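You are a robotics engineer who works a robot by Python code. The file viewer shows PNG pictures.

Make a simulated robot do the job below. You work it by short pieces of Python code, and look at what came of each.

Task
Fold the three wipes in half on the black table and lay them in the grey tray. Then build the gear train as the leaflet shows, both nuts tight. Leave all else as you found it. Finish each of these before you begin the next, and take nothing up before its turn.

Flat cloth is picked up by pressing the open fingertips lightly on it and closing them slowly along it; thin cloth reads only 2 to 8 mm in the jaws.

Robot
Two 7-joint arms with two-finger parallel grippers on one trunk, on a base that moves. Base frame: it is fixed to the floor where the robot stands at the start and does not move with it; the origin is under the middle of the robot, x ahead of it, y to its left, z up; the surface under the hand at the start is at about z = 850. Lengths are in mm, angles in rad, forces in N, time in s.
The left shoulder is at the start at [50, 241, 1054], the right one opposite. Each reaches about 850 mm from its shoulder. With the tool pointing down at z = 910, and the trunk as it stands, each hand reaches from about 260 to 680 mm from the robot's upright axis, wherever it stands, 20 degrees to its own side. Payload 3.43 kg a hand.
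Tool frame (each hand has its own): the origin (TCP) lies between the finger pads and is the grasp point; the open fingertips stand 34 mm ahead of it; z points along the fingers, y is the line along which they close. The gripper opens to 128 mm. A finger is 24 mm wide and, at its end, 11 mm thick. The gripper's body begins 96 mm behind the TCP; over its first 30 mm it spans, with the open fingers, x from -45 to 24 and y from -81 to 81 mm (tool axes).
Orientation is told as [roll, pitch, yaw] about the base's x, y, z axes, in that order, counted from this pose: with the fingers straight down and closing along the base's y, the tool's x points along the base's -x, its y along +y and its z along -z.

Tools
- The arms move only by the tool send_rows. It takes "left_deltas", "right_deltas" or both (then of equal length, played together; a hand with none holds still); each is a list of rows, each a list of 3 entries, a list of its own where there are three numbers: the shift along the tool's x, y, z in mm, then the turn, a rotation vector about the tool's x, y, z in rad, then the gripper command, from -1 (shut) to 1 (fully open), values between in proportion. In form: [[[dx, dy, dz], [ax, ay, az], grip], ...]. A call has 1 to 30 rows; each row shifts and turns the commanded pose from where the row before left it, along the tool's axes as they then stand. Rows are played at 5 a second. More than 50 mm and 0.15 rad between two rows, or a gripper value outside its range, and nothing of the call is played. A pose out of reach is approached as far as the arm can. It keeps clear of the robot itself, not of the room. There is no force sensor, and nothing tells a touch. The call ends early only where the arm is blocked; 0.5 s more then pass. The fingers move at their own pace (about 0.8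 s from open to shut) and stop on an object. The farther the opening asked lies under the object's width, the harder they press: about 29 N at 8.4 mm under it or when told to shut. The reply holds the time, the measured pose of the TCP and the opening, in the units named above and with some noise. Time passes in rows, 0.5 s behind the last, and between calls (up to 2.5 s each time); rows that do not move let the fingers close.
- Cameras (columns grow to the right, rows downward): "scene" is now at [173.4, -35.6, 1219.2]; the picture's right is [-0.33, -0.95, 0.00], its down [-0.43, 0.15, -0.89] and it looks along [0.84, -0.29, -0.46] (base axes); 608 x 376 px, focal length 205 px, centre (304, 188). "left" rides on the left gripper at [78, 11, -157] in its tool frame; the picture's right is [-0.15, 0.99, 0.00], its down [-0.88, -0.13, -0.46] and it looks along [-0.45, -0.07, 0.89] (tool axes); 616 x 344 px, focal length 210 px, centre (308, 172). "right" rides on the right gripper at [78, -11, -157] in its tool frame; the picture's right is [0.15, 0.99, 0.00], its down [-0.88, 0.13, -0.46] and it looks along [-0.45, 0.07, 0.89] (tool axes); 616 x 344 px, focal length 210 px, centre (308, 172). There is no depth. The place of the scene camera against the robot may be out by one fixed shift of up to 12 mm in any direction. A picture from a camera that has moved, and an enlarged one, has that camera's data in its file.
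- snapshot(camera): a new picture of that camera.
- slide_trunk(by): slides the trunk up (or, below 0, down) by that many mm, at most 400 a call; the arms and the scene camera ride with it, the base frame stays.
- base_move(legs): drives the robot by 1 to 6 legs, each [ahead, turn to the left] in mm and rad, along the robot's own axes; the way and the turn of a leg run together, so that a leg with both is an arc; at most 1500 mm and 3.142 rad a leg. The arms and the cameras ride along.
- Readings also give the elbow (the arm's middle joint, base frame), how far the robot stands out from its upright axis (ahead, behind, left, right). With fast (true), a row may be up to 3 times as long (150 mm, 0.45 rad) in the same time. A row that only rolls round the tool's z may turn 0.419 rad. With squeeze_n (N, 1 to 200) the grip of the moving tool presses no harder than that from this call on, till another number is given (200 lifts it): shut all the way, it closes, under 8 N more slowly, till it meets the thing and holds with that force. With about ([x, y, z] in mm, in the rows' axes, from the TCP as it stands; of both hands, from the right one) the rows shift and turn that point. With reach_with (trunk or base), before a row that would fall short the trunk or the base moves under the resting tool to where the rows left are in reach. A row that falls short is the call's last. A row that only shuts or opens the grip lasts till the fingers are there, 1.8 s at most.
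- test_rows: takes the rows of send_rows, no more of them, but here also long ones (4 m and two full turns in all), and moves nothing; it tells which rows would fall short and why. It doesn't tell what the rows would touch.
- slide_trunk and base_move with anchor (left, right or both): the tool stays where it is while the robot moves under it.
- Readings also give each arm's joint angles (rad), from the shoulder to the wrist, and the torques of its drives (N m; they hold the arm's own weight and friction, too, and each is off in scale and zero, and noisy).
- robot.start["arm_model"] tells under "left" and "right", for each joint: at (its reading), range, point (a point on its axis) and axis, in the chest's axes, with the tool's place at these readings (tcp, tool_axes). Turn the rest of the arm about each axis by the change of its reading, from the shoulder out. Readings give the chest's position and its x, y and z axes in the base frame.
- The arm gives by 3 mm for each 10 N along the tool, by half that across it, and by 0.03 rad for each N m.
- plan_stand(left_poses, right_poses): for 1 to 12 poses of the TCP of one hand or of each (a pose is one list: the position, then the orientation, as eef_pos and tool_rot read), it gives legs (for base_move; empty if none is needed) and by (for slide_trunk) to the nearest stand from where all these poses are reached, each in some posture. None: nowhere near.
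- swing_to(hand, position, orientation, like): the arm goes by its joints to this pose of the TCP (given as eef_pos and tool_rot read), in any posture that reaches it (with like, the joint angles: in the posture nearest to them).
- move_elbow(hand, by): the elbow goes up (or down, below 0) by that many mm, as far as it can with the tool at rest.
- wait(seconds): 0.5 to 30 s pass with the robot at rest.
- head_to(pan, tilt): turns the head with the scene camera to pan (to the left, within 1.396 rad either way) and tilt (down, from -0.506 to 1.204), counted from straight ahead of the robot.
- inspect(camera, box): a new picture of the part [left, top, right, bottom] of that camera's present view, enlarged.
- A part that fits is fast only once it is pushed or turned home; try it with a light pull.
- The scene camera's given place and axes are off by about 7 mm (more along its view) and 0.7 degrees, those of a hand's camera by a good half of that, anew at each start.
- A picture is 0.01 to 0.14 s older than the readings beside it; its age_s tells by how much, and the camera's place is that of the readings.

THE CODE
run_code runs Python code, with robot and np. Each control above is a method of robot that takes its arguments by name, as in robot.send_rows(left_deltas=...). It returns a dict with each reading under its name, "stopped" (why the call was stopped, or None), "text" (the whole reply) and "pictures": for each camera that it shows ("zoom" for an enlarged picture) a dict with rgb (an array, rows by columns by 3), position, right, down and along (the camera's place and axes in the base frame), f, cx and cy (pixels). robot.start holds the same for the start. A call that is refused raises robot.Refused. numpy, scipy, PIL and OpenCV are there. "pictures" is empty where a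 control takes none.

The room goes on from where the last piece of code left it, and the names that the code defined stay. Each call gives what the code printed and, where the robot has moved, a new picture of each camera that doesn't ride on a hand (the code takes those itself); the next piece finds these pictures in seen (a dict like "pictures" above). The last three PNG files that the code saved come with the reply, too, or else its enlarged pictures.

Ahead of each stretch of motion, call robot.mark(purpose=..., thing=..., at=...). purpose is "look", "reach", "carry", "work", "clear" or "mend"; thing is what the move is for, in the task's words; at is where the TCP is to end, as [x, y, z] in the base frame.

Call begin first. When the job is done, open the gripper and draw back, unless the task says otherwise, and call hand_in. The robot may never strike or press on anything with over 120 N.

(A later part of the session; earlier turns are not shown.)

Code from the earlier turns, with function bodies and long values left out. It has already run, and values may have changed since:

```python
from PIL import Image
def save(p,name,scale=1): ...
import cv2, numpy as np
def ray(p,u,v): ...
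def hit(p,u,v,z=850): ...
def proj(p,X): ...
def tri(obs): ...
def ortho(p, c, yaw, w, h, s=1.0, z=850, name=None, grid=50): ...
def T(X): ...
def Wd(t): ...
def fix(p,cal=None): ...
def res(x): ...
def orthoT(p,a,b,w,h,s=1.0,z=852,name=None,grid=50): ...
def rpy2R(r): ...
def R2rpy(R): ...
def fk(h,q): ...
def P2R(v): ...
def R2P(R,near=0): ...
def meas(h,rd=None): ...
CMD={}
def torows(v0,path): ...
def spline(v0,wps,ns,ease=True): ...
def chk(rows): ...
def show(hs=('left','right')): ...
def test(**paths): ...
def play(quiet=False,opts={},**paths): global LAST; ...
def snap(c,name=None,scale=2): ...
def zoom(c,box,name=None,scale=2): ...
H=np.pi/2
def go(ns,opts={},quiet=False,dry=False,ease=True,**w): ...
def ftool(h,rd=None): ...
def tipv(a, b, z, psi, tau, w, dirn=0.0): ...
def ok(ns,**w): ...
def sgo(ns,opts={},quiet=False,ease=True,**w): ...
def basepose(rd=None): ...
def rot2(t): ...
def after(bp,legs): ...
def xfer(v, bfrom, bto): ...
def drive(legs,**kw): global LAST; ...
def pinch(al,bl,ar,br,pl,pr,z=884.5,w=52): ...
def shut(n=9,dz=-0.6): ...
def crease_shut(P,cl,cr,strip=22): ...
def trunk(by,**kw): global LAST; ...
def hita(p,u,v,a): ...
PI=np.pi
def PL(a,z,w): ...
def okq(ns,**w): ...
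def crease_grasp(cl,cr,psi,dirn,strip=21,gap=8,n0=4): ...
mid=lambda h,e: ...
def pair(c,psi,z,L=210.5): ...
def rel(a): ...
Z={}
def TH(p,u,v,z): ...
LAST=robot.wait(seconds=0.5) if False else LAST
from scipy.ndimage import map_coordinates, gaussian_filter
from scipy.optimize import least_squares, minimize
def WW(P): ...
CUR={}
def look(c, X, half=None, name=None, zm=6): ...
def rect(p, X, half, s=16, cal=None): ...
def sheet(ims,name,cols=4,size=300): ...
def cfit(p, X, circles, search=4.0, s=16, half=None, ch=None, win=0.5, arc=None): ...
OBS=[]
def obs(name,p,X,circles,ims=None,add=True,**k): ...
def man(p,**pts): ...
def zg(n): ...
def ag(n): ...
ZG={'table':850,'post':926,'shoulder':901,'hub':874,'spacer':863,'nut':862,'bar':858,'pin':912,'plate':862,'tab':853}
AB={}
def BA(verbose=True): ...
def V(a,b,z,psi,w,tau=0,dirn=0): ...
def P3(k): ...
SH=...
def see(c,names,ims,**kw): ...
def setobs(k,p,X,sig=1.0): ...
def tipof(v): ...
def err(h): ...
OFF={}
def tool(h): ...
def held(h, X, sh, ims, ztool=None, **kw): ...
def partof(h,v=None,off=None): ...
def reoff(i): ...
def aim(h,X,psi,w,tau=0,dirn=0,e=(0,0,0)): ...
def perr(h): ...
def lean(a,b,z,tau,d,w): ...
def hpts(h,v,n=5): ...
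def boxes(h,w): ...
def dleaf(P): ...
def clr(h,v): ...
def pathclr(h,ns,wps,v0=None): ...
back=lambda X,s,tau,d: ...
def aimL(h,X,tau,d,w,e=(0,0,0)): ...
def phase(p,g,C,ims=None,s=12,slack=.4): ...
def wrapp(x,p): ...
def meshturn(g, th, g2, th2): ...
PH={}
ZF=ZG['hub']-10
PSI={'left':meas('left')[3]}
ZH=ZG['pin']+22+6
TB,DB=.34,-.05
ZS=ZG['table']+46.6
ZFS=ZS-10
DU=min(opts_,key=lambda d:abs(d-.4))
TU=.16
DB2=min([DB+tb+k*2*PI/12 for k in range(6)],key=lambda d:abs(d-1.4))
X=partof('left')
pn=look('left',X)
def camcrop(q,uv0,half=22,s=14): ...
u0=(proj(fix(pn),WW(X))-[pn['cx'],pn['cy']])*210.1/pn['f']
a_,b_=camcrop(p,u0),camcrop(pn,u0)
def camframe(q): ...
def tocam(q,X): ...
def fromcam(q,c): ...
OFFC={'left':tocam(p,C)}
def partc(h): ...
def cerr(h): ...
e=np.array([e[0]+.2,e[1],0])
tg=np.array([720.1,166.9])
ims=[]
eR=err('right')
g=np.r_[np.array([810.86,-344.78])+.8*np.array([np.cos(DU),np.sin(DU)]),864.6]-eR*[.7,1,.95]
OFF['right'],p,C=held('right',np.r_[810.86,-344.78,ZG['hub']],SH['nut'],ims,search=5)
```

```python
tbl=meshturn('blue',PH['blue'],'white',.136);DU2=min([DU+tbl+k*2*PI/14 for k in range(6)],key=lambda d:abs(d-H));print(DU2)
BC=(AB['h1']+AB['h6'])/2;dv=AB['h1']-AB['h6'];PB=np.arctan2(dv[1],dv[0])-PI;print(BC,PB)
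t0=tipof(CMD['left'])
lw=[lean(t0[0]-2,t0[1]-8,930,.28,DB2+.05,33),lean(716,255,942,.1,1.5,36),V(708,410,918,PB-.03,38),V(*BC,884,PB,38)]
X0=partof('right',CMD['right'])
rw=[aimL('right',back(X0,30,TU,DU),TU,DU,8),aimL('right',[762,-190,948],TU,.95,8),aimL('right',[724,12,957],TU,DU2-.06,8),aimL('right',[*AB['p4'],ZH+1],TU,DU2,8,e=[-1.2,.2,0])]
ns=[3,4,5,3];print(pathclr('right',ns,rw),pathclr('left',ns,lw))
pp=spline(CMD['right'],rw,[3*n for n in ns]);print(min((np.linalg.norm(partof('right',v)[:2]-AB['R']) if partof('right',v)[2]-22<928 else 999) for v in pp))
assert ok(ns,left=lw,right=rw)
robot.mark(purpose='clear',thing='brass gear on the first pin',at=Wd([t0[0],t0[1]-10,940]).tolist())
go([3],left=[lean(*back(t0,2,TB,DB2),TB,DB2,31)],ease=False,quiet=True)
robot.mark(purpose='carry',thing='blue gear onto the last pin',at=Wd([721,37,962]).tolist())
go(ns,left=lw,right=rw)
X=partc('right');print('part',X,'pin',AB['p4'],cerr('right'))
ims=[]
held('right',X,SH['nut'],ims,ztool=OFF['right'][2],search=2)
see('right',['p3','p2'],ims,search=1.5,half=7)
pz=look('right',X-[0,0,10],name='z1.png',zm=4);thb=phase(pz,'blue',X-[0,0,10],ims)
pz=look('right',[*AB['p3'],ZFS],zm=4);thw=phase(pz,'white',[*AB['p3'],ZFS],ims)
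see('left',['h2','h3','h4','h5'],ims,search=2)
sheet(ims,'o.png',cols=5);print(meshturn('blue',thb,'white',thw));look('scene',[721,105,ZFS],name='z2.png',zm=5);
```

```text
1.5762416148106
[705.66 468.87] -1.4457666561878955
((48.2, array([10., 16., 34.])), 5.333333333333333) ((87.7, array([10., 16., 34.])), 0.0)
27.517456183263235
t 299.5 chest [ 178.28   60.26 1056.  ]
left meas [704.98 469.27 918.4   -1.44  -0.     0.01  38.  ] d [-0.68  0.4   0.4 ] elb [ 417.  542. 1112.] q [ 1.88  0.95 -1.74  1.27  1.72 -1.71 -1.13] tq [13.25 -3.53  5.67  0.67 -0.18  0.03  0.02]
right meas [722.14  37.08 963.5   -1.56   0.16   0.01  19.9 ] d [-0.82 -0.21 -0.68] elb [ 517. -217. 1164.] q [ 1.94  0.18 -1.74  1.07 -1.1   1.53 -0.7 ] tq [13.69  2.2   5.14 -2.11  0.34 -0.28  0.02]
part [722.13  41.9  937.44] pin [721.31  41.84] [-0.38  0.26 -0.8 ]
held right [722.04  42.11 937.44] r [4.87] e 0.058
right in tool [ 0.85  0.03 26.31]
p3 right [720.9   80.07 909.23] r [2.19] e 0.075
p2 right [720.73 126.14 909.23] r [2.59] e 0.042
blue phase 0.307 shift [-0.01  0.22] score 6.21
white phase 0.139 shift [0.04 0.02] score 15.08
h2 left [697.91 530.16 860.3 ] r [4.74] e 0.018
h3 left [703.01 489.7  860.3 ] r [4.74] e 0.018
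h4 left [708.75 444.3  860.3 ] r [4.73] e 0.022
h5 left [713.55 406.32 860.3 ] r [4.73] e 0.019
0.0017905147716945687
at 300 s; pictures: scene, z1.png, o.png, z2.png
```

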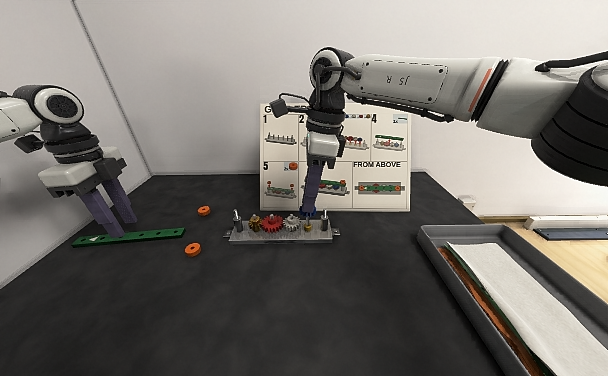

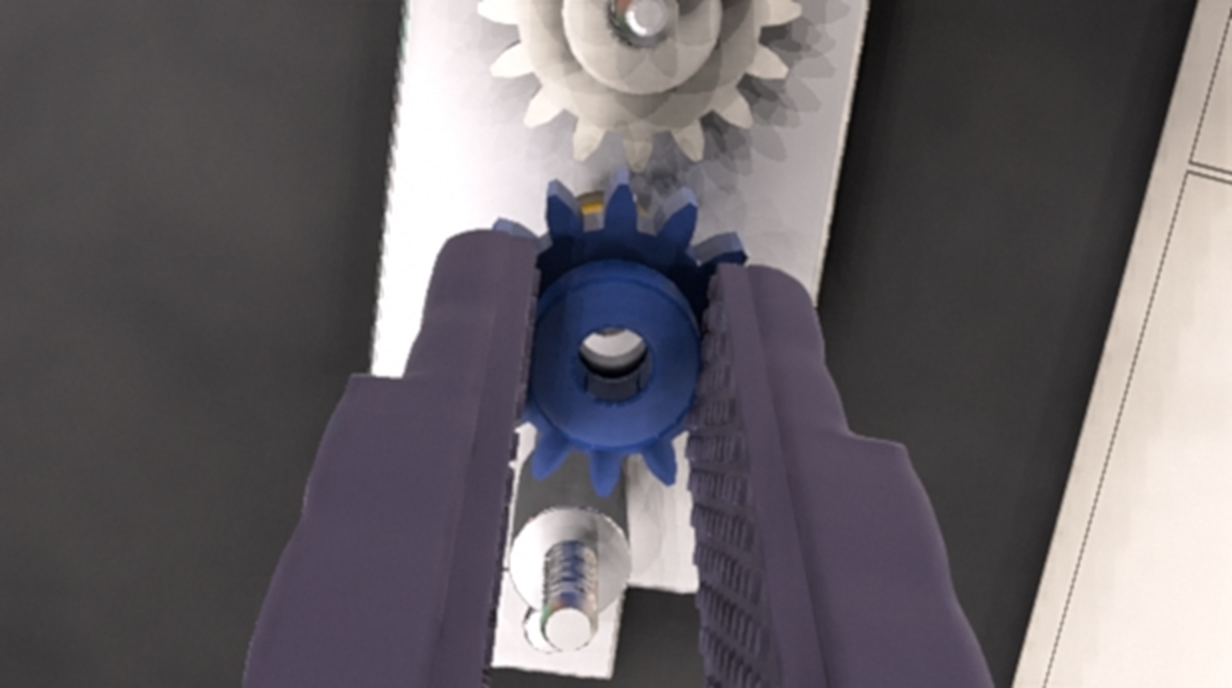

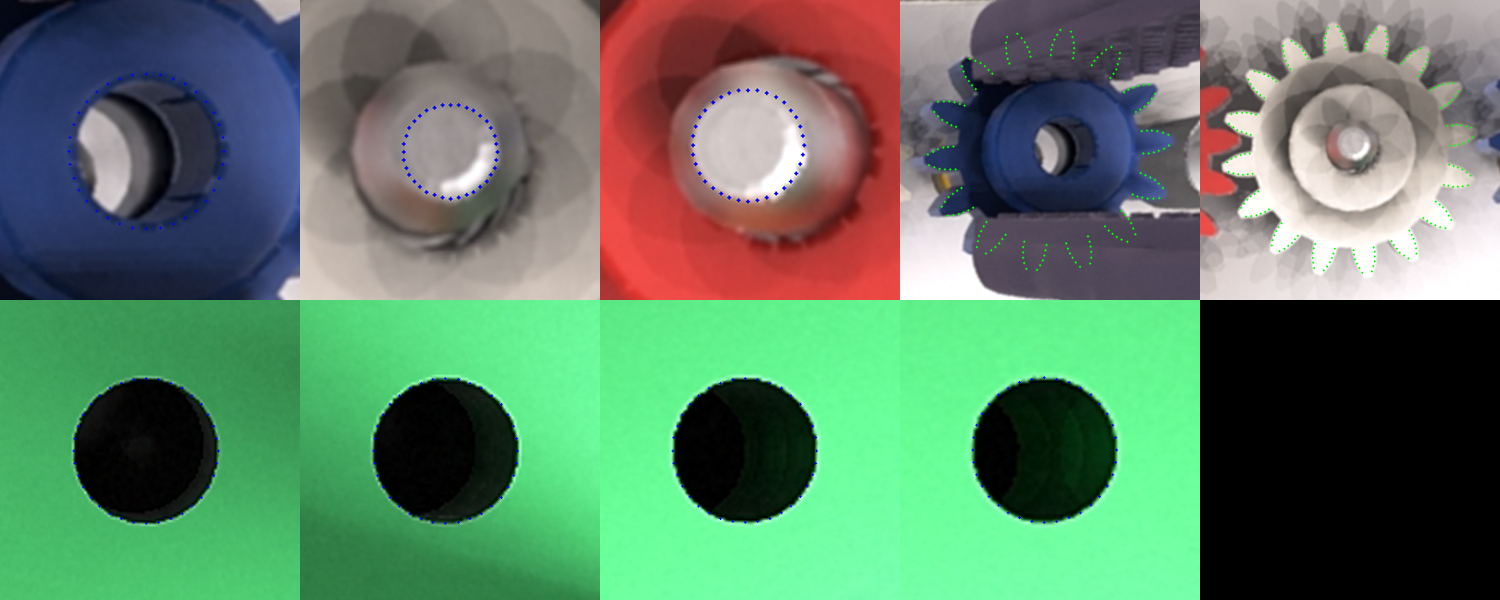

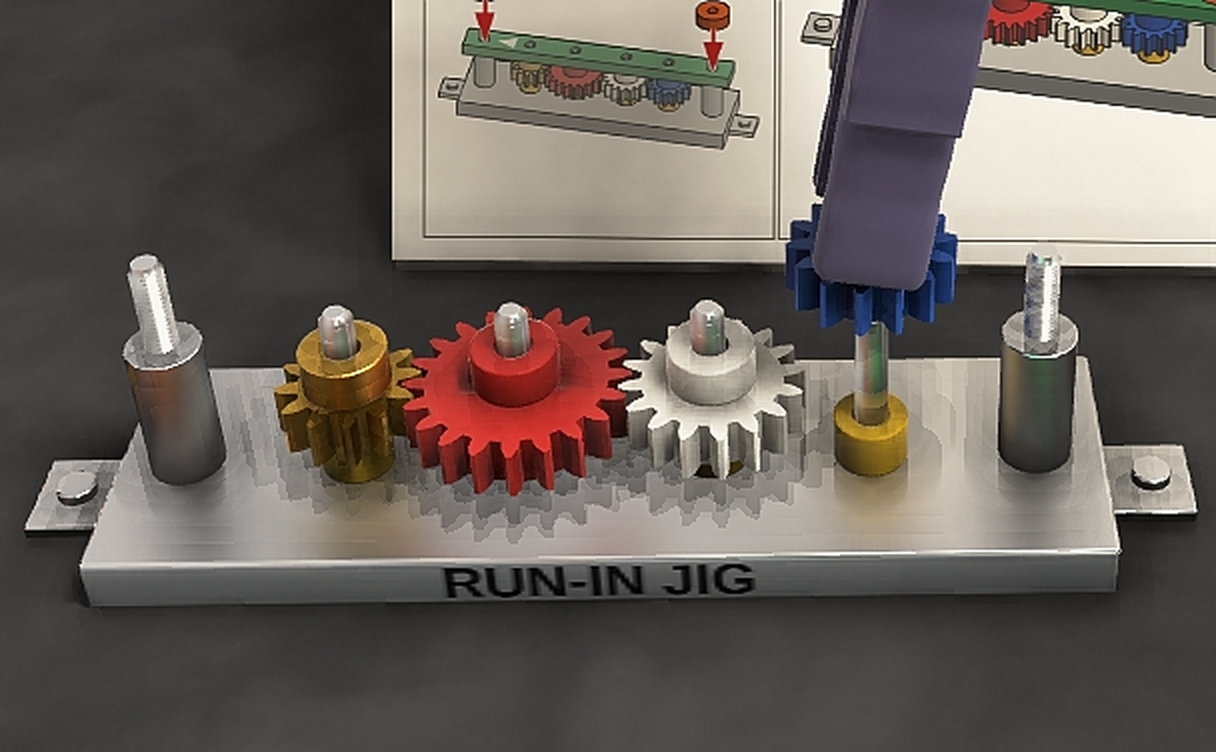

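```python
ims=[];see('right',['R_top'],ims,search=1.5,half=7)
OBS[:]=[(o[0],o[1],o[2],1.0) if (zg(o[0]) in('pin','post') and len(o)==3) else o for o in OBS]
e=np.array([-.55,.45,0]);tg=np.array([721.3,41.8])
go([2,2,2,3],right=[aimL('right',[*tg,z],TU,DU2,8,e=e) for z in (ZH-5.5,ZH-14,ZS+13,ZS-.2)])
print('part',partc('right'),'pin',tg,cerr('right'))
see('right',['R_top'],ims,search=1.5,half=7);OBS[-1]=OBS[-1]+(1.0,)
sheet(ims,'o.png',cols=2);look('right',[721,50,ZFS],name='z1.png',zm=4);look('scene',[721,105,ZFS],name='z2.png',zm=5);
```

```text
R_top right [721.99   2.7  924.49] r [2.95] e 0.025
t 301.5 chest [ 178.07   60.34 1056.1 ]
right meas [721.3   37.38 924.3   -1.56   0.16   0.    19.9 ] d [-1.01  0.38  0.95] elb [ 522. -225. 1146.] q [ 1.88  0.2  -1.77  1.13 -1.14  1.46 -0.68] tq [12.27  1.74  4.55 -1.43  0.16 -0.44  0.06]
part [721.02  41.98 898.45] pin [721.3  41.8] [-0.83  0.63  1.04]
R_top right [721.77   2.43 924.49] r [3.01] e 0.021
at 302 s; pictures: scene, o.png, z1.png, z2.png
```

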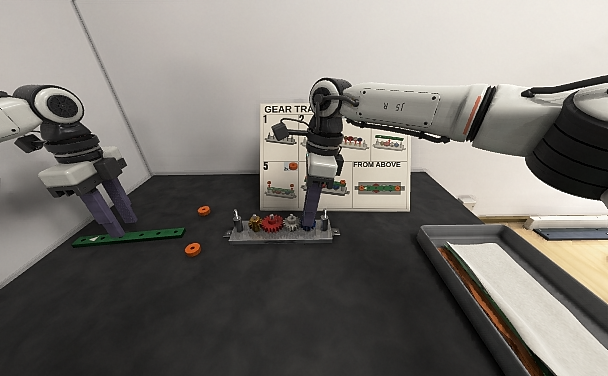

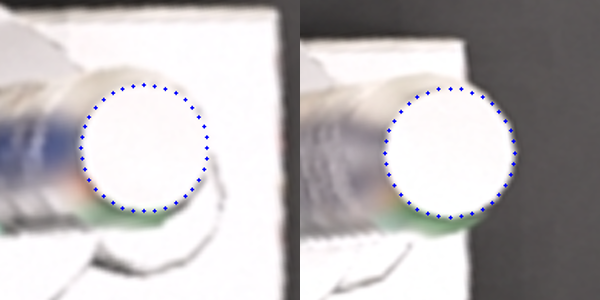

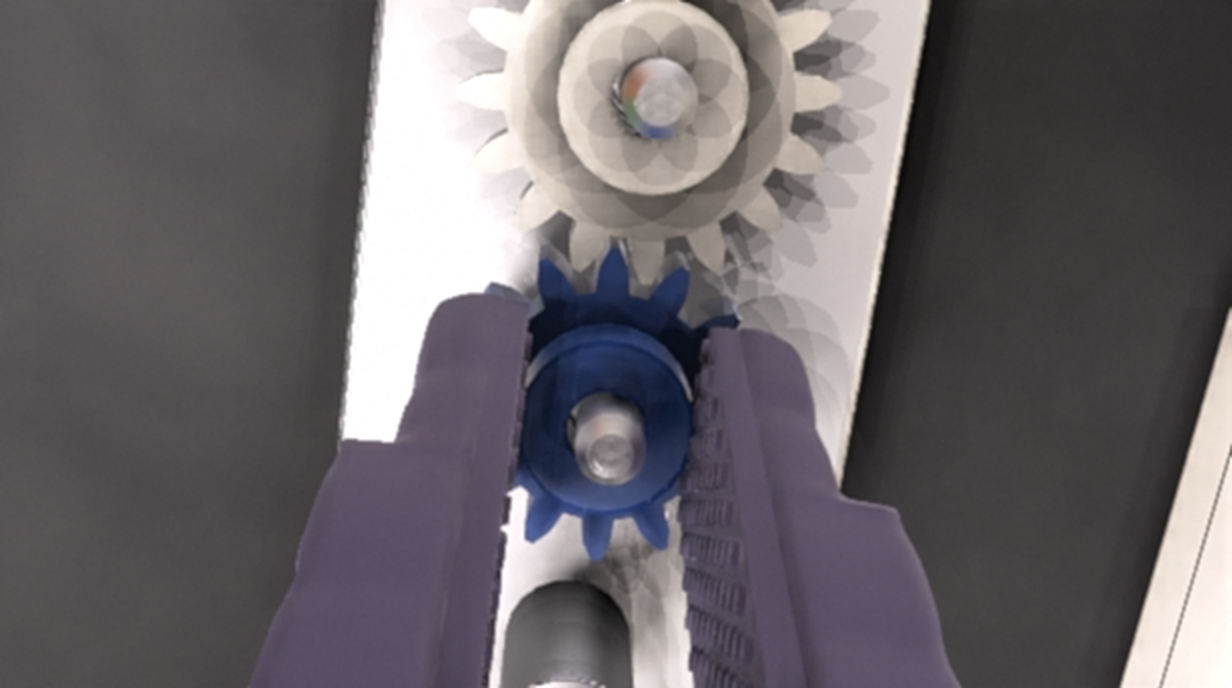

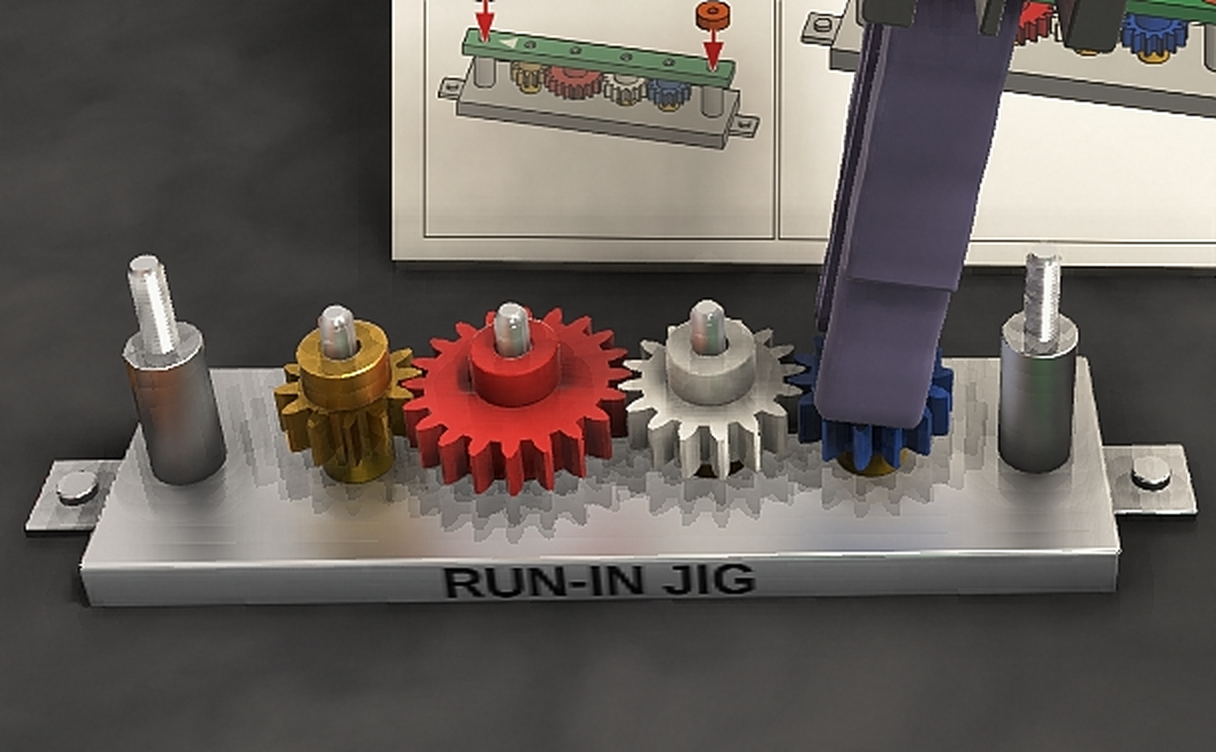

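```python
BA(False);BC=(AB['h1']+AB['h6'])/2;print(BC,{k:AB[k].round(2) for k in ('L','p1','p2','p3','p4','R')},{k:round(float(v),1) for k,v in ZG.items()})
t0=tipof(CMD['right'])
robot.mark(purpose='clear',thing='blue gear on the last pin',at=Wd([660,-170,985]).tolist())
go([3],right=[lean(*back(t0,2,TU,DU2),TU,DU2,31)],ease=False,quiet=True)
g=np.r_[BC+[.3,-.2],851.0]
robot.mark(purpose='reach',thing='green bar',at=Wd([*BC,885]).tolist())
sgo([3,3,3],right=[lean(t0[0]-1,t0[1]-8,934,.13,H,32),lean(695,-70,950,.05,H,34),V(660,-170,951,-H,36)],
   left=[V(*g+[0,0,9],PB,37),V(*g+[0,0,.2],PB,32),V(*g,PB,12)])
print(tipof(meas('left')))
ims=[];HC={}
for k in ('h2','h3','h4','h5'):
    p=look('left',P3(k));C,R=obs(k,p,P3(k),SH['bar'],ims,add=False,search=2.5);HC[k]=tocam(p,C)
sheet(ims,'o.png',cols=4);save(CUR['left'][1],'l.png',2);look('scene',[721,105,ZFS],name='z2.png',zm=5);
```

```text
[705.64 468.94] {'L': array([719.73, 208.55]), 'p1': array([720.19, 166.75]), 'p2': array([720.5 , 126.01]), 'p3': array([720.91,  80.03]), 'p4': array([721.27,  41.8 ]), 'R': array([721.86,   2.49])} {'table': 851.2, 'post': 924.7, 'shoulder': 900.4, 'hub': 872.6, 'spacer': 862.6, 'nut': 866.6, 'bar': 860.4, 'pin': 909.4, 'plate': 863.9, 'tab': 853.7}
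t 305.0 chest [ 178.35   60.33 1056.8 ]
right meas [ 660.26 -170.19  984.2    -1.57    0.01    0.     35.5 ] d [ 0.26 -0.19 -0.8 ] elb [ 442. -373. 1175.] q [ 2.09  0.72 -1.8   1.55 -1.18  1.7  -0.77] tq [10.79 -1.55  5.24 -2.29  0.27 -0.09  0.  ]
left meas [705.61 468.77 885.6   -1.44  -0.    -0.    25.4 ] d [-0.33  0.03  0.6 ] elb [ 415.  546. 1100.] q [ 1.82  0.97 -1.75  1.3   1.7  -1.63 -1.12] tq [13.01 -2.25  5.81  0.73 -0.12  0.06  0.03]
[705.62 468.7  851.6 ]
h2 left [697.3  530.09 860.45] r [4.75] e 0.013
h3 left [702.47 489.64 860.45] r [4.74] e 0.014
h4 left [708.24 444.24 860.45] r [4.74] e 0.017
h5 left [713.11 406.23 860.45] r [4.75] e 0.018
at 305 s; pictures: scene, o.png, l.png, z2.png
```

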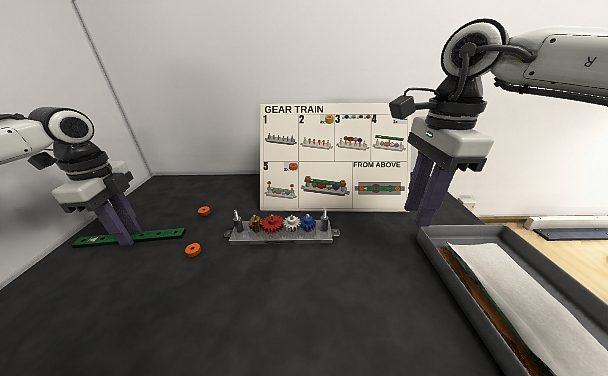

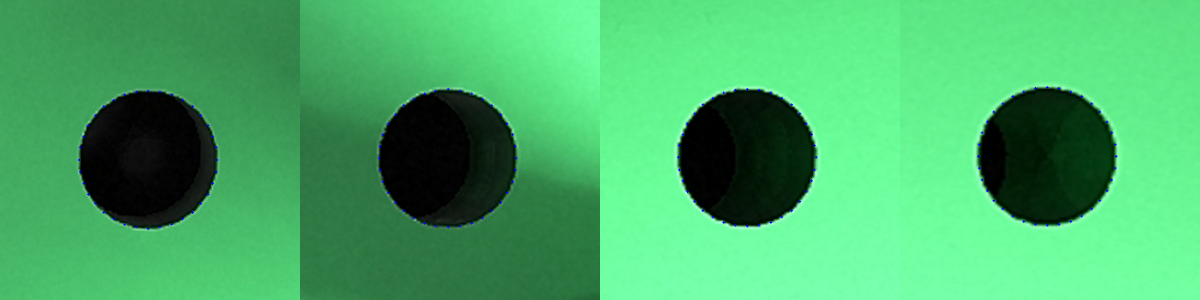

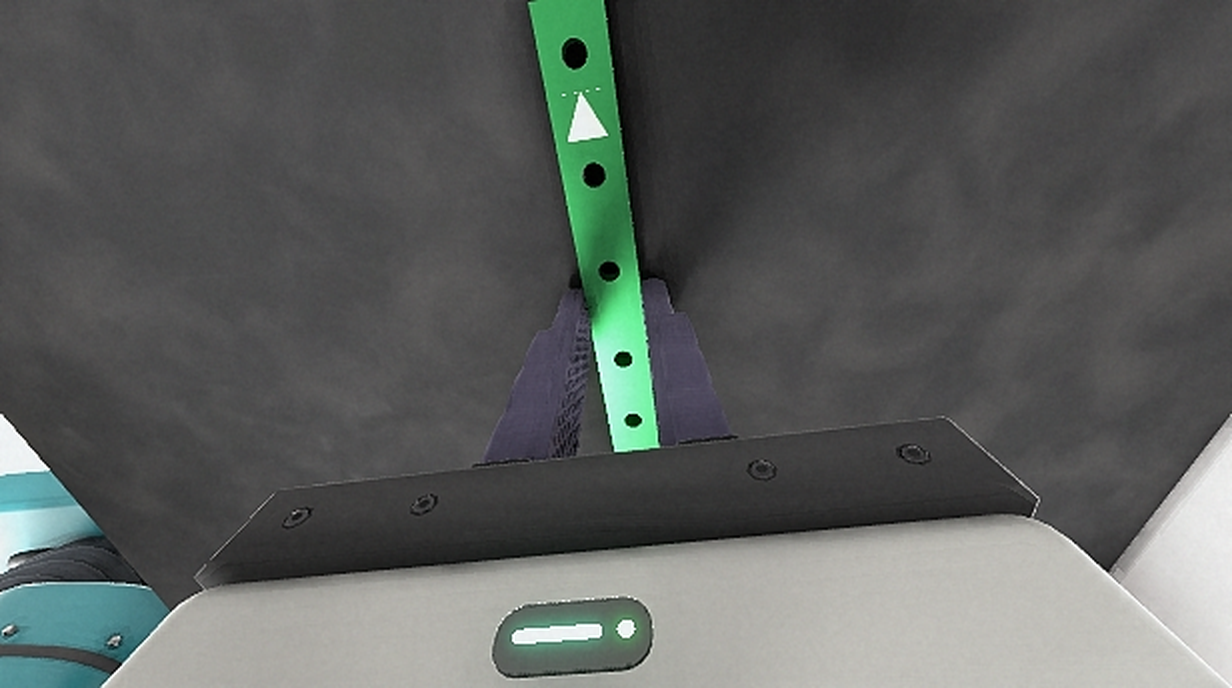

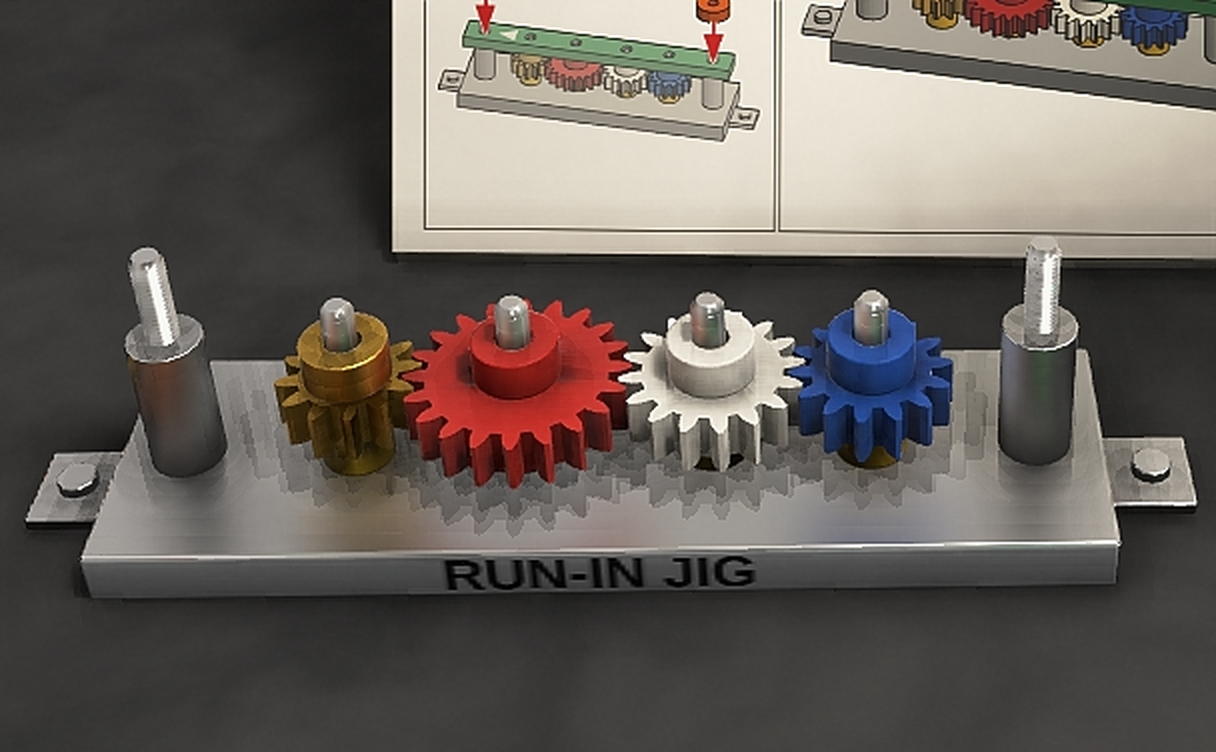

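```python
ims=[]
p=look('left',P3('h1'));C,R=obs('h1',p,P3('h1'),SH['bar'],ims,add=False,search=2.5);HC['h1']=tocam(p,C)
q=CUR['left'][1]
JP={'h1':'L','h2':'p1','h3':'p2','h4':'p3','h5':'p4','h6':'R'}
JC=(AB['L']+AB['R'])/2;ju=(AB['L']-AB['R'])/np.linalg.norm(AB['L']-AB['R']);JA=np.arctan2(ju[1],ju[0])
SJ={k:(AB[v]-JC)@ju for k,v in JP.items()};print(SJ,JC,JA)
def barpose(q,HC):
    ks=sorted(HC);X=np.array([fromcam(q,HC[k]) for k in ks]);s=np.array([SJ[k] for k in ks])
    co=np.linalg.lstsq(np.stack([np.ones_like(s),s],1),X,rcond=None)[0]
    return co[0],np.arctan2(co[1][1],co[1][0]),co[1][2],np.linalg.norm(co[1])
c,ang,sl,sc=barpose(q,HC);print(c,ang,sl,sc)
OFFC['left']=tocam(q,c);v=CMD['left'];OFF['left']=P2R(v).T@(WW(c)-Wd(v[:3]));print(OFF['left'])
PB2=PB+JA-ang;ZB=ZG['post']+9.3+5.5
robot.mark(purpose='carry',thing='green bar onto the posts and pins',at=Wd([*JC,965]).tolist())
sgo([3,3,4,3],left=[aim('left',[708,445,912],PB-.01,12),aim('left',[714,340,946],PB-.06,12),aim('left',[720,160,947],PB2,12),aim('left',[*JC,ZB],PB2,12)])
q=snap('left','l.png');c,ang,sl,sc=barpose(q,HC);print('bar',c,ang,sl,'jig',JC,JA,cerr('left'))
ims=[];HC2={}
for k in sorted(HC):
    X=fromcam(q,HC[k]);p=look('left',X);C,R=obs(k,p,X,SH['bar'],ims,add=False,search=1.5,ch=[-.5,1,-.5]);print('  shift',(C-X).round(2))
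sheet(ims,'o.png',cols=5);look('scene',[721,105,915],name='z2.png',zm=5);
```

```text
h1 left [692.06 571.26 860.45] r [4.74] e 0.015
{'h1': np.float64(103.03816835209588), 'h2': np.float64(61.237834108442364), 'h3': np.float64(20.494719508062342), 'h4': np.float64(-25.490585750983055), 'h5': np.float64(-63.724042598805575), 'h6': np.float64(-103.03816835209588)} [720.79 105.52] 1.5811014340931318
[705.04 469.38 860.45] 1.6975200199316693 3.430308189556419e-05 0.9975229629892765
[ 0.75 -0.82 24.55]
t 308.2 chest [ 178.35   60.33 1056.1 ]
left meas [721.41 104.49 964.3   -1.56   0.    -0.    25.4 ] d [-0.21 -0.29  0.29] elb [ 523.  325. 1156.] q [ 1.9   0.15 -1.66  1.04  1.88 -1.7  -0.66] tq [15.61  0.23  5.5  -0.86 -0.19  0.15  0.04]
bar [720.99 105.15 939.29] 1.5768293021162427 0.0018165779798161822 jig [720.79 105.52] 1.5811014340931318 [ 0.19 -0.36 -0.16]
h1 left [720.39 207.82 939.48] r [4.75] e 0.013
  shift [ 0.01 -0.03  0.  ]
h2 left [720.66 166.34 939.4 ] r [4.76] e 0.013
  shift [ 0.05 -0.01  0.  ]
h3 left [720.87 125.55 939.33] r [4.76] e 0.019
  shift [ 0.   -0.02  0.  ]
h4 left [721.14  79.73 939.25] r [4.76] e 0.022
  shift [ 0.   -0.08  0.  ]
h5 left [721.34  41.45 939.18] r [4.75] e 0.027
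  shift [-0.04 -0.06  0.  ]
at 308 s; pictures: scene, l.png, o.png, z2.png
```

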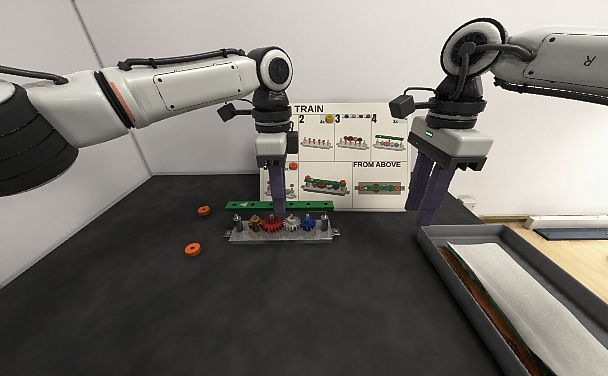

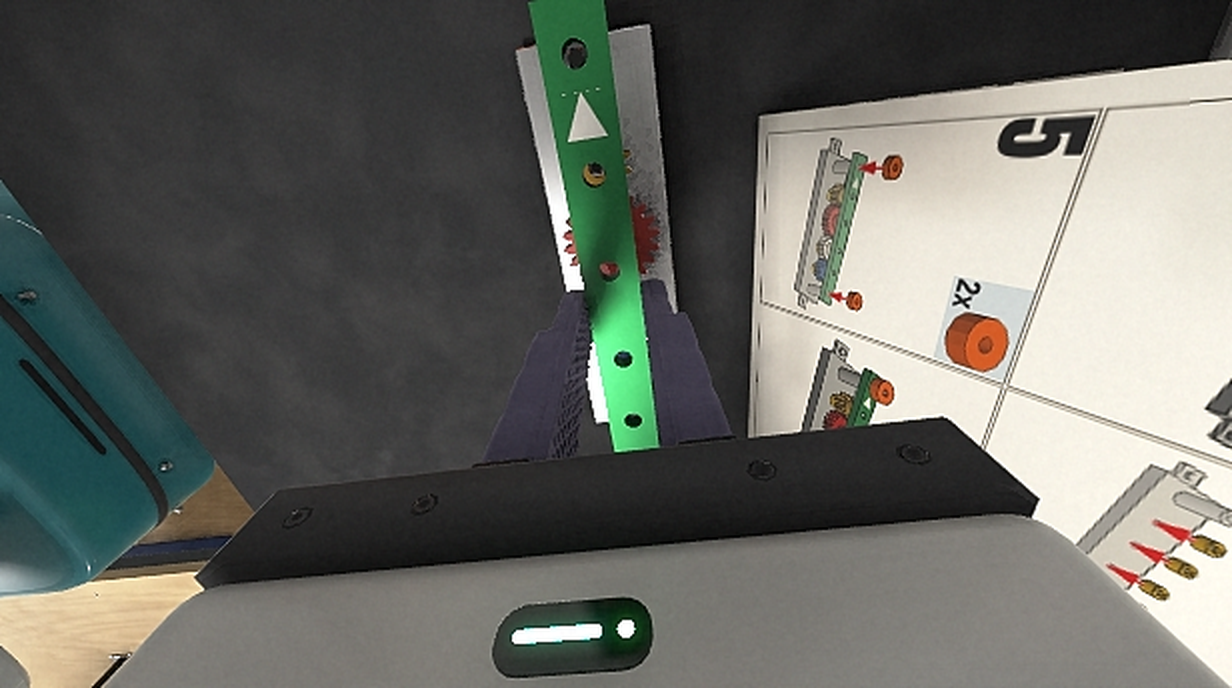

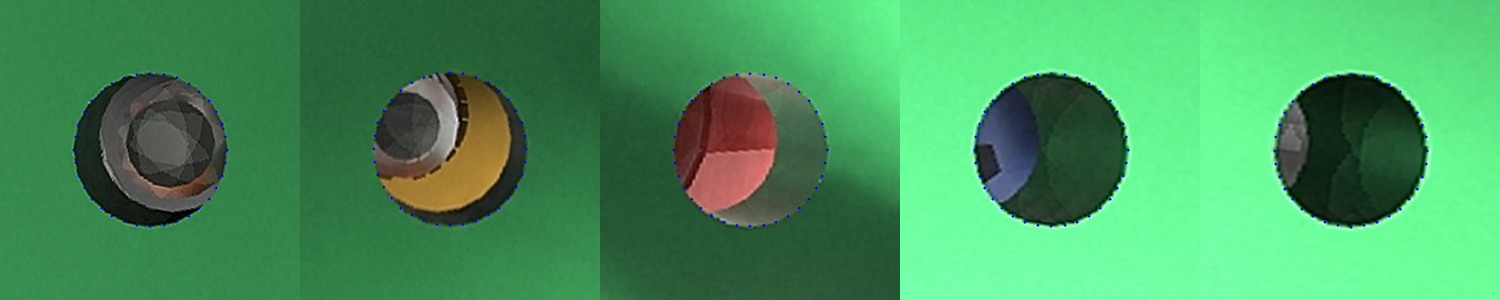

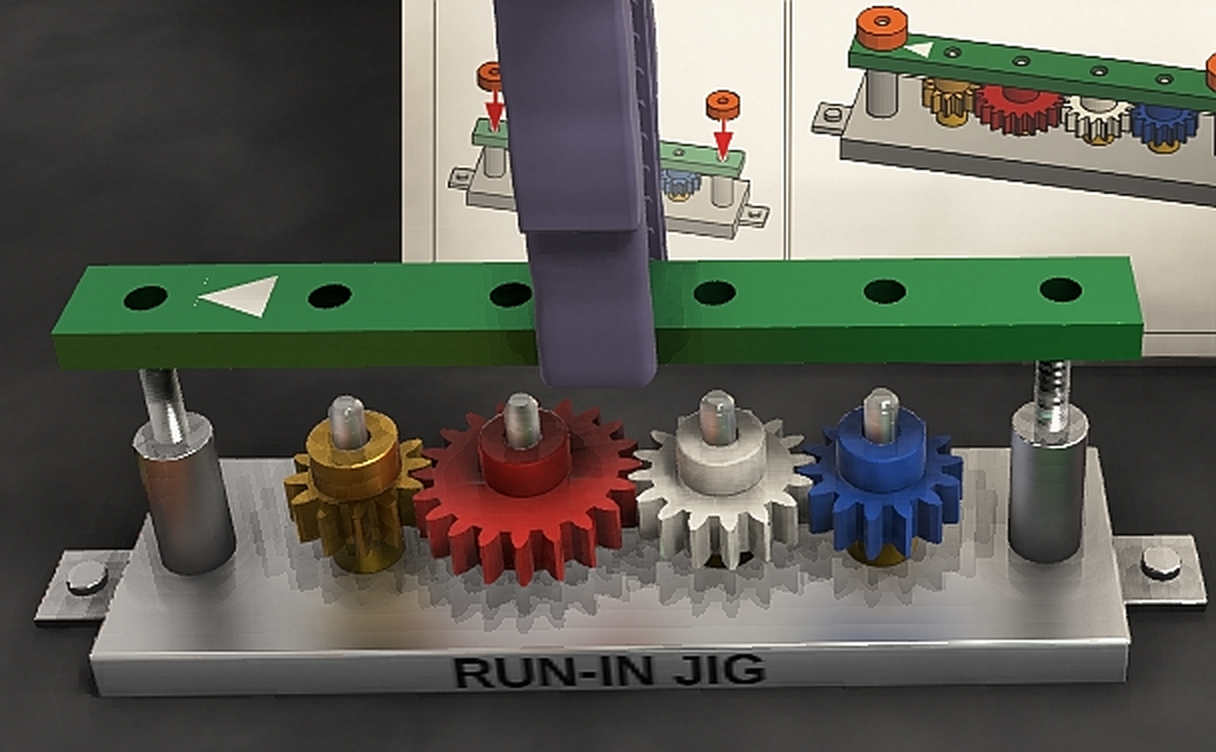

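```python
e=np.array([.3,-.1,0]);tg=np.array([721.0,105.65]);PB3=PB2+.0035
go([2,2,2,3],left=[aim('left',[*tg,z],PB3,12,e=e) for z in (ZB-5,ZB-12,920,909.2)])
q=snap('left','l.png');c,ang,sl,sc=barpose(q,HC);print('bar',c,ang,sl,cerr('left'))
look('scene',[721,105,905],name='z2.png',zm=5);
```

```text
t 310.3 chest [ 178.21   60.34 1056.1 ]
left meas [721.77 104.98 935.7   -1.56  -0.    -0.    25.4 ] d [ 0.25 -0.03  1.95] elb [ 526.  332. 1141.] q [ 1.85  0.17 -1.67  1.09  1.84 -1.65 -0.64] tq [14.01 -0.11  4.68 -0.49 -0.19  0.1  -0.05]
bar [721.4  105.45 910.56] 1.5764790935208466 0.0008618371677601314 [ 0.69 -0.3   1.36]
at 310 s; pictures: scene, l.png, z2.png
```

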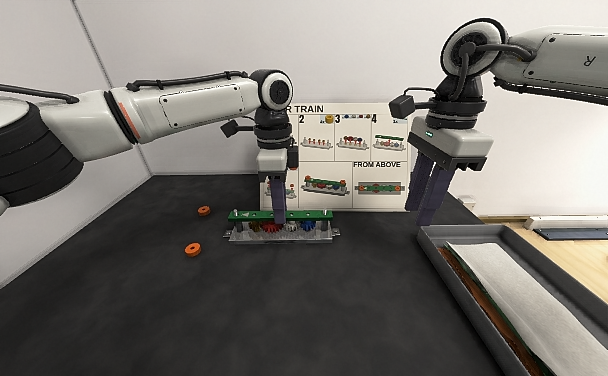

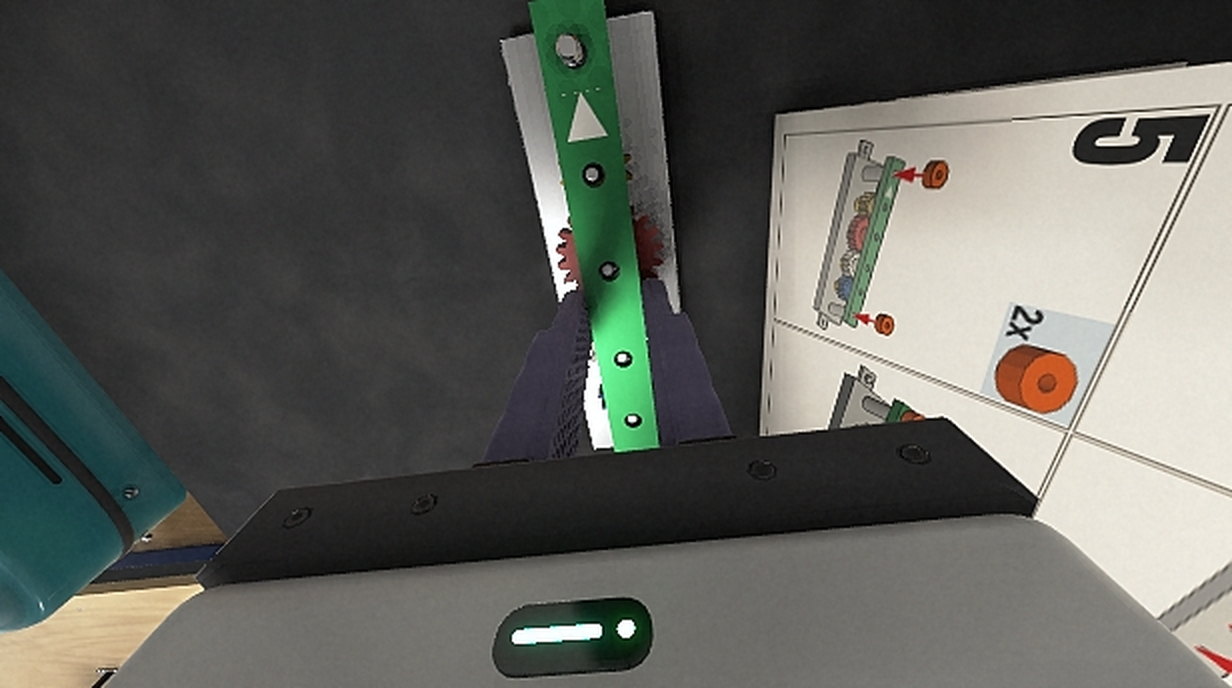

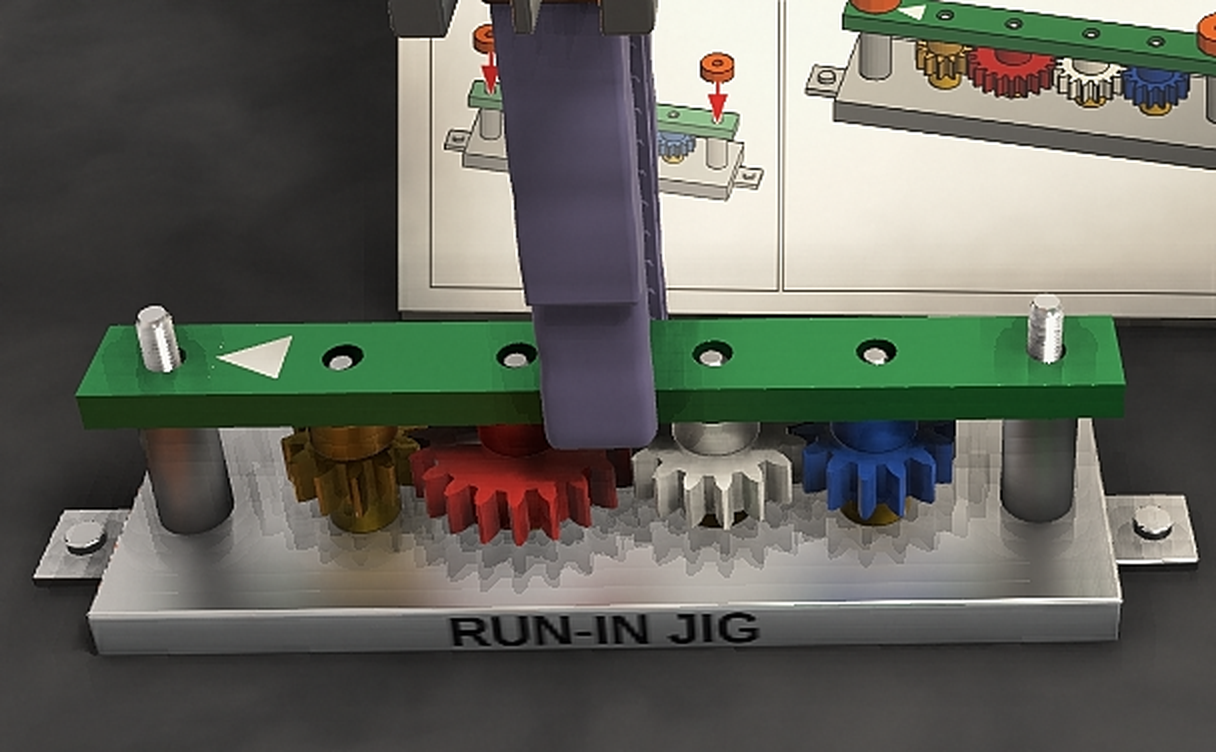

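```python
def nutphase(p,C,ims=None,s=12):
    im=rect(p,C,20,s);n=im.shape[0];c0=(n-1)/2;f=gaussian_filter(im.astype(float),(1.2,1.2,0))
    def smp(a,b): return np.stack([map_coordinates(f[...,k],[c0-a*s,c0-b*s],order=1) for k in range(3)],-1)
    u=np.linspace(-3.4,3.4,9)[:,None];k=np.arange(12)[None,:]*PI/6
    def pts(x,d):
        t=x[0]/15+k;r=x[1]+d;return x[2]+r*np.cos(t)-u*np.sin(t),x[3]+r*np.sin(t)+u*np.cos(t)
    sc=lambda x:np.sqrt(np.linalg.norm(smp(*pts(x,-.15))-smp(*pts(x,.15)),axis=-1)).mean()
    x0=max(([t*15,r,0,0] for t in np.linspace(0,PI/6,24,endpoint=False) for r in np.arange(13.8,15.6,.1)),key=sc)
    x=minimize(lambda x:-sc(x),x0,method='Nelder-Mead',options=dict(initial_simplex=np.array(x0)+np.vstack([np.zeros(4),np.eye(4)*.15]))).x
    if ims is not None:
        out=im.copy();A,B=pts(x,0)
        for a,b in zip(A[::4].ravel(),B[::4].ravel()): cv2.circle(out,(int(round(c0-b*s)),int(round(c0-a*s))),2,(0,0,255),-1)
        ims.append(out)
    print('flat',round((x[0]/15)%(PI/6),3),'r',round(x[1],2),'shift',x[2:].round(2),round(sc(x),2));return (x[0]/15)%(PI/6)
ims=[];NP={}
NP['N1']=nutphase(Z['l249.2N1'],P3('N1'),ims);nutphase(Z['l237.8N1'],P3('N1'),ims);NP['N2']=nutphase(Z['l237.8N2'],P3('N2'),ims)
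sheet(ims,'o.png',cols=3,size=400)
def longtest(h,wps):
    path=[];v=CMD[h]
    for w in wps:
        w=np.array(w,float);n=int(max(1,np.ceil(abs(w[3]-v[3])/1.0)))
        path+=[v+(w-v)*(i+1)/n for i in range(n)];v=w
    return robot.test_rows(**{h+'_deltas':torows(CMD[h],path)})['text'][:500]
for nm in ('L',):
  for p0,p1 in ((2.0,-3.6),(2.1,-3.7),(2.2,-3.8)):
    print(nm,p0,p1,longtest('left',[V(720,105,940,-H,38),V(*AB['N1'],856,.2,38),V(*AB[nm],935,p0,38),V(*AB[nm],915,p1,38)]))
```

```text
flat 0.52 r 14.49 shift [0.11 0.06] 7.93
flat 0.008 r 14.55 shift [-0.08 -0.23] 8.85
flat 0.105 r 14.52 shift [-0.14 -0.17] 13.6
L 2.0 -3.6 every row is in reach
L 2.1 -3.7 every row is in reach
L 2.2 -3.8 every row is in reach
at 310 s; pictures: scene, o.png
```

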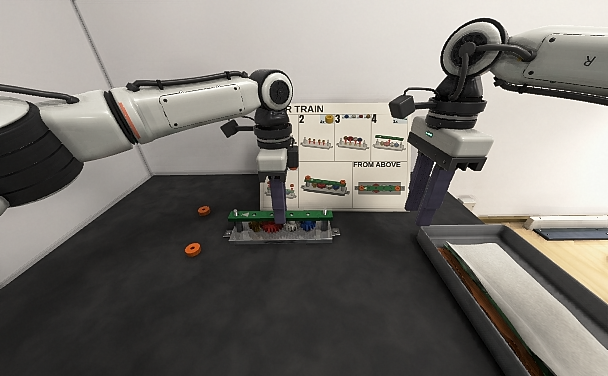

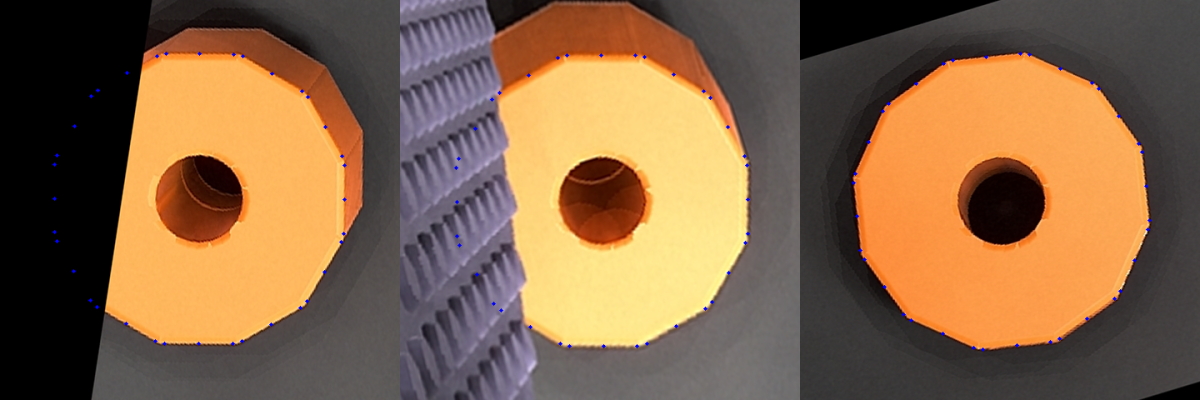

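```python
def gor(ns,lim=.33,opts={},quiet=False,ease=True,**w):
    # like go, for upright hands that only roll
    ns=list(ns)
    for it in range(80):
        paths={h:spline(CMD[h],v,ns,ease) for h,v in w.items()};bad=set();edges=np.cumsum(ns)
        for h,p in paths.items():
            for i,row in enumerate(torows(CMD[h],p)):
                if np.linalg.norm(row[0])>48 or np.linalg.norm(row[1])>(lim if np.linalg.norm(row[1][:2])<1e-6 else .147): bad.add(int(np.searchsorted(edges,i+1)))
        if not bad: break
        for k in bad: ns[k]+=1
    return play(quiet,dict(opts,_w=.419),**paths)
t0=tipof(CMD['left']);N1=AB['N1'];PN=.524
robot.mark(purpose='clear',thing='green bar on the jig',at=Wd([t0[0],t0[1],965]).tolist())
go([3],left=[V(t0[0],t0[1],t0[2]+2.5,PB3,37)],ease=False,quiet=True)
r0=CMD['right'].copy();r1=np.array(V(630,-265,951,-H,36))
robot.mark(purpose='reach',thing='first orange nut',at=Wd([*N1,887]).tolist())
g=np.r_[N1-[0,.3],853.2]
lw=[V(t0[0]-2,t0[1]+3,932,PB3+.05,40),V(682,215,937,-.4,41),V(662,290,895,PN-.05,41),V(*g+[0,0,.2],PN,37),V(*g,PN,14)]
rw=[r0+(r1-r0)*f for f in (.15,.6,.95,1,1)]
try: gor([2,4,4,3,2],left=lw,right=rw)
except robot.Refused as ex:
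    print('refused',ex);go([2,4,4,3,2],left=lw,right=rw)
print(tipof(meas('left')))
ims=[]
_,p,C=held('left',P3('N1'),SH['nut'],ims,search=5);OFFC['left']=tocam(p,C);v=meas('left');OFF['left']=_
NP['held']=nutphase(p,C,ims)-meas('left')[3]
sheet(ims,'o.png',cols=2,size=400);look('scene',[721,105,905],name='z2.png',zm=5);
```

```text
refused row 4 steps farther than a row can; nothing moved
t 317.5 chest [ 178.28   60.41 1056.4 ]
left meas [660.38 295.51 887.     0.53  -0.     0.    27.7 ] d [-0.32 -0.29 -0.2 ] elb [ 446.  506. 1143.] q [ 1.98  0.78 -1.93  1.68  1.85 -1.48  1.36] tq [12.52 -2.13  6.01 -0.58 -0.08  0.05 -0.01]
right meas [ 630.54 -265.07  984.8    -1.57    0.      0.     35.5 ] d [ 0.54 -0.07 -0.2 ] elb [ 387. -428. 1155.] q [ 2.15  0.98 -1.83  1.65 -1.23  1.77 -0.92] tq [ 9.53 -3.5   5.41 -1.82  0.15 -0.17  0.01]
[660.32 295.48 853.  ]
held left [660.56 295.93 866.58] r [4.37] e 0.015
left in tool [-0.41  0.27 20.42]
flat 0.511 r 14.53 shift [-0.    0.02] 9.31
at 318 s; pictures: scene, o.png, z2.png
```

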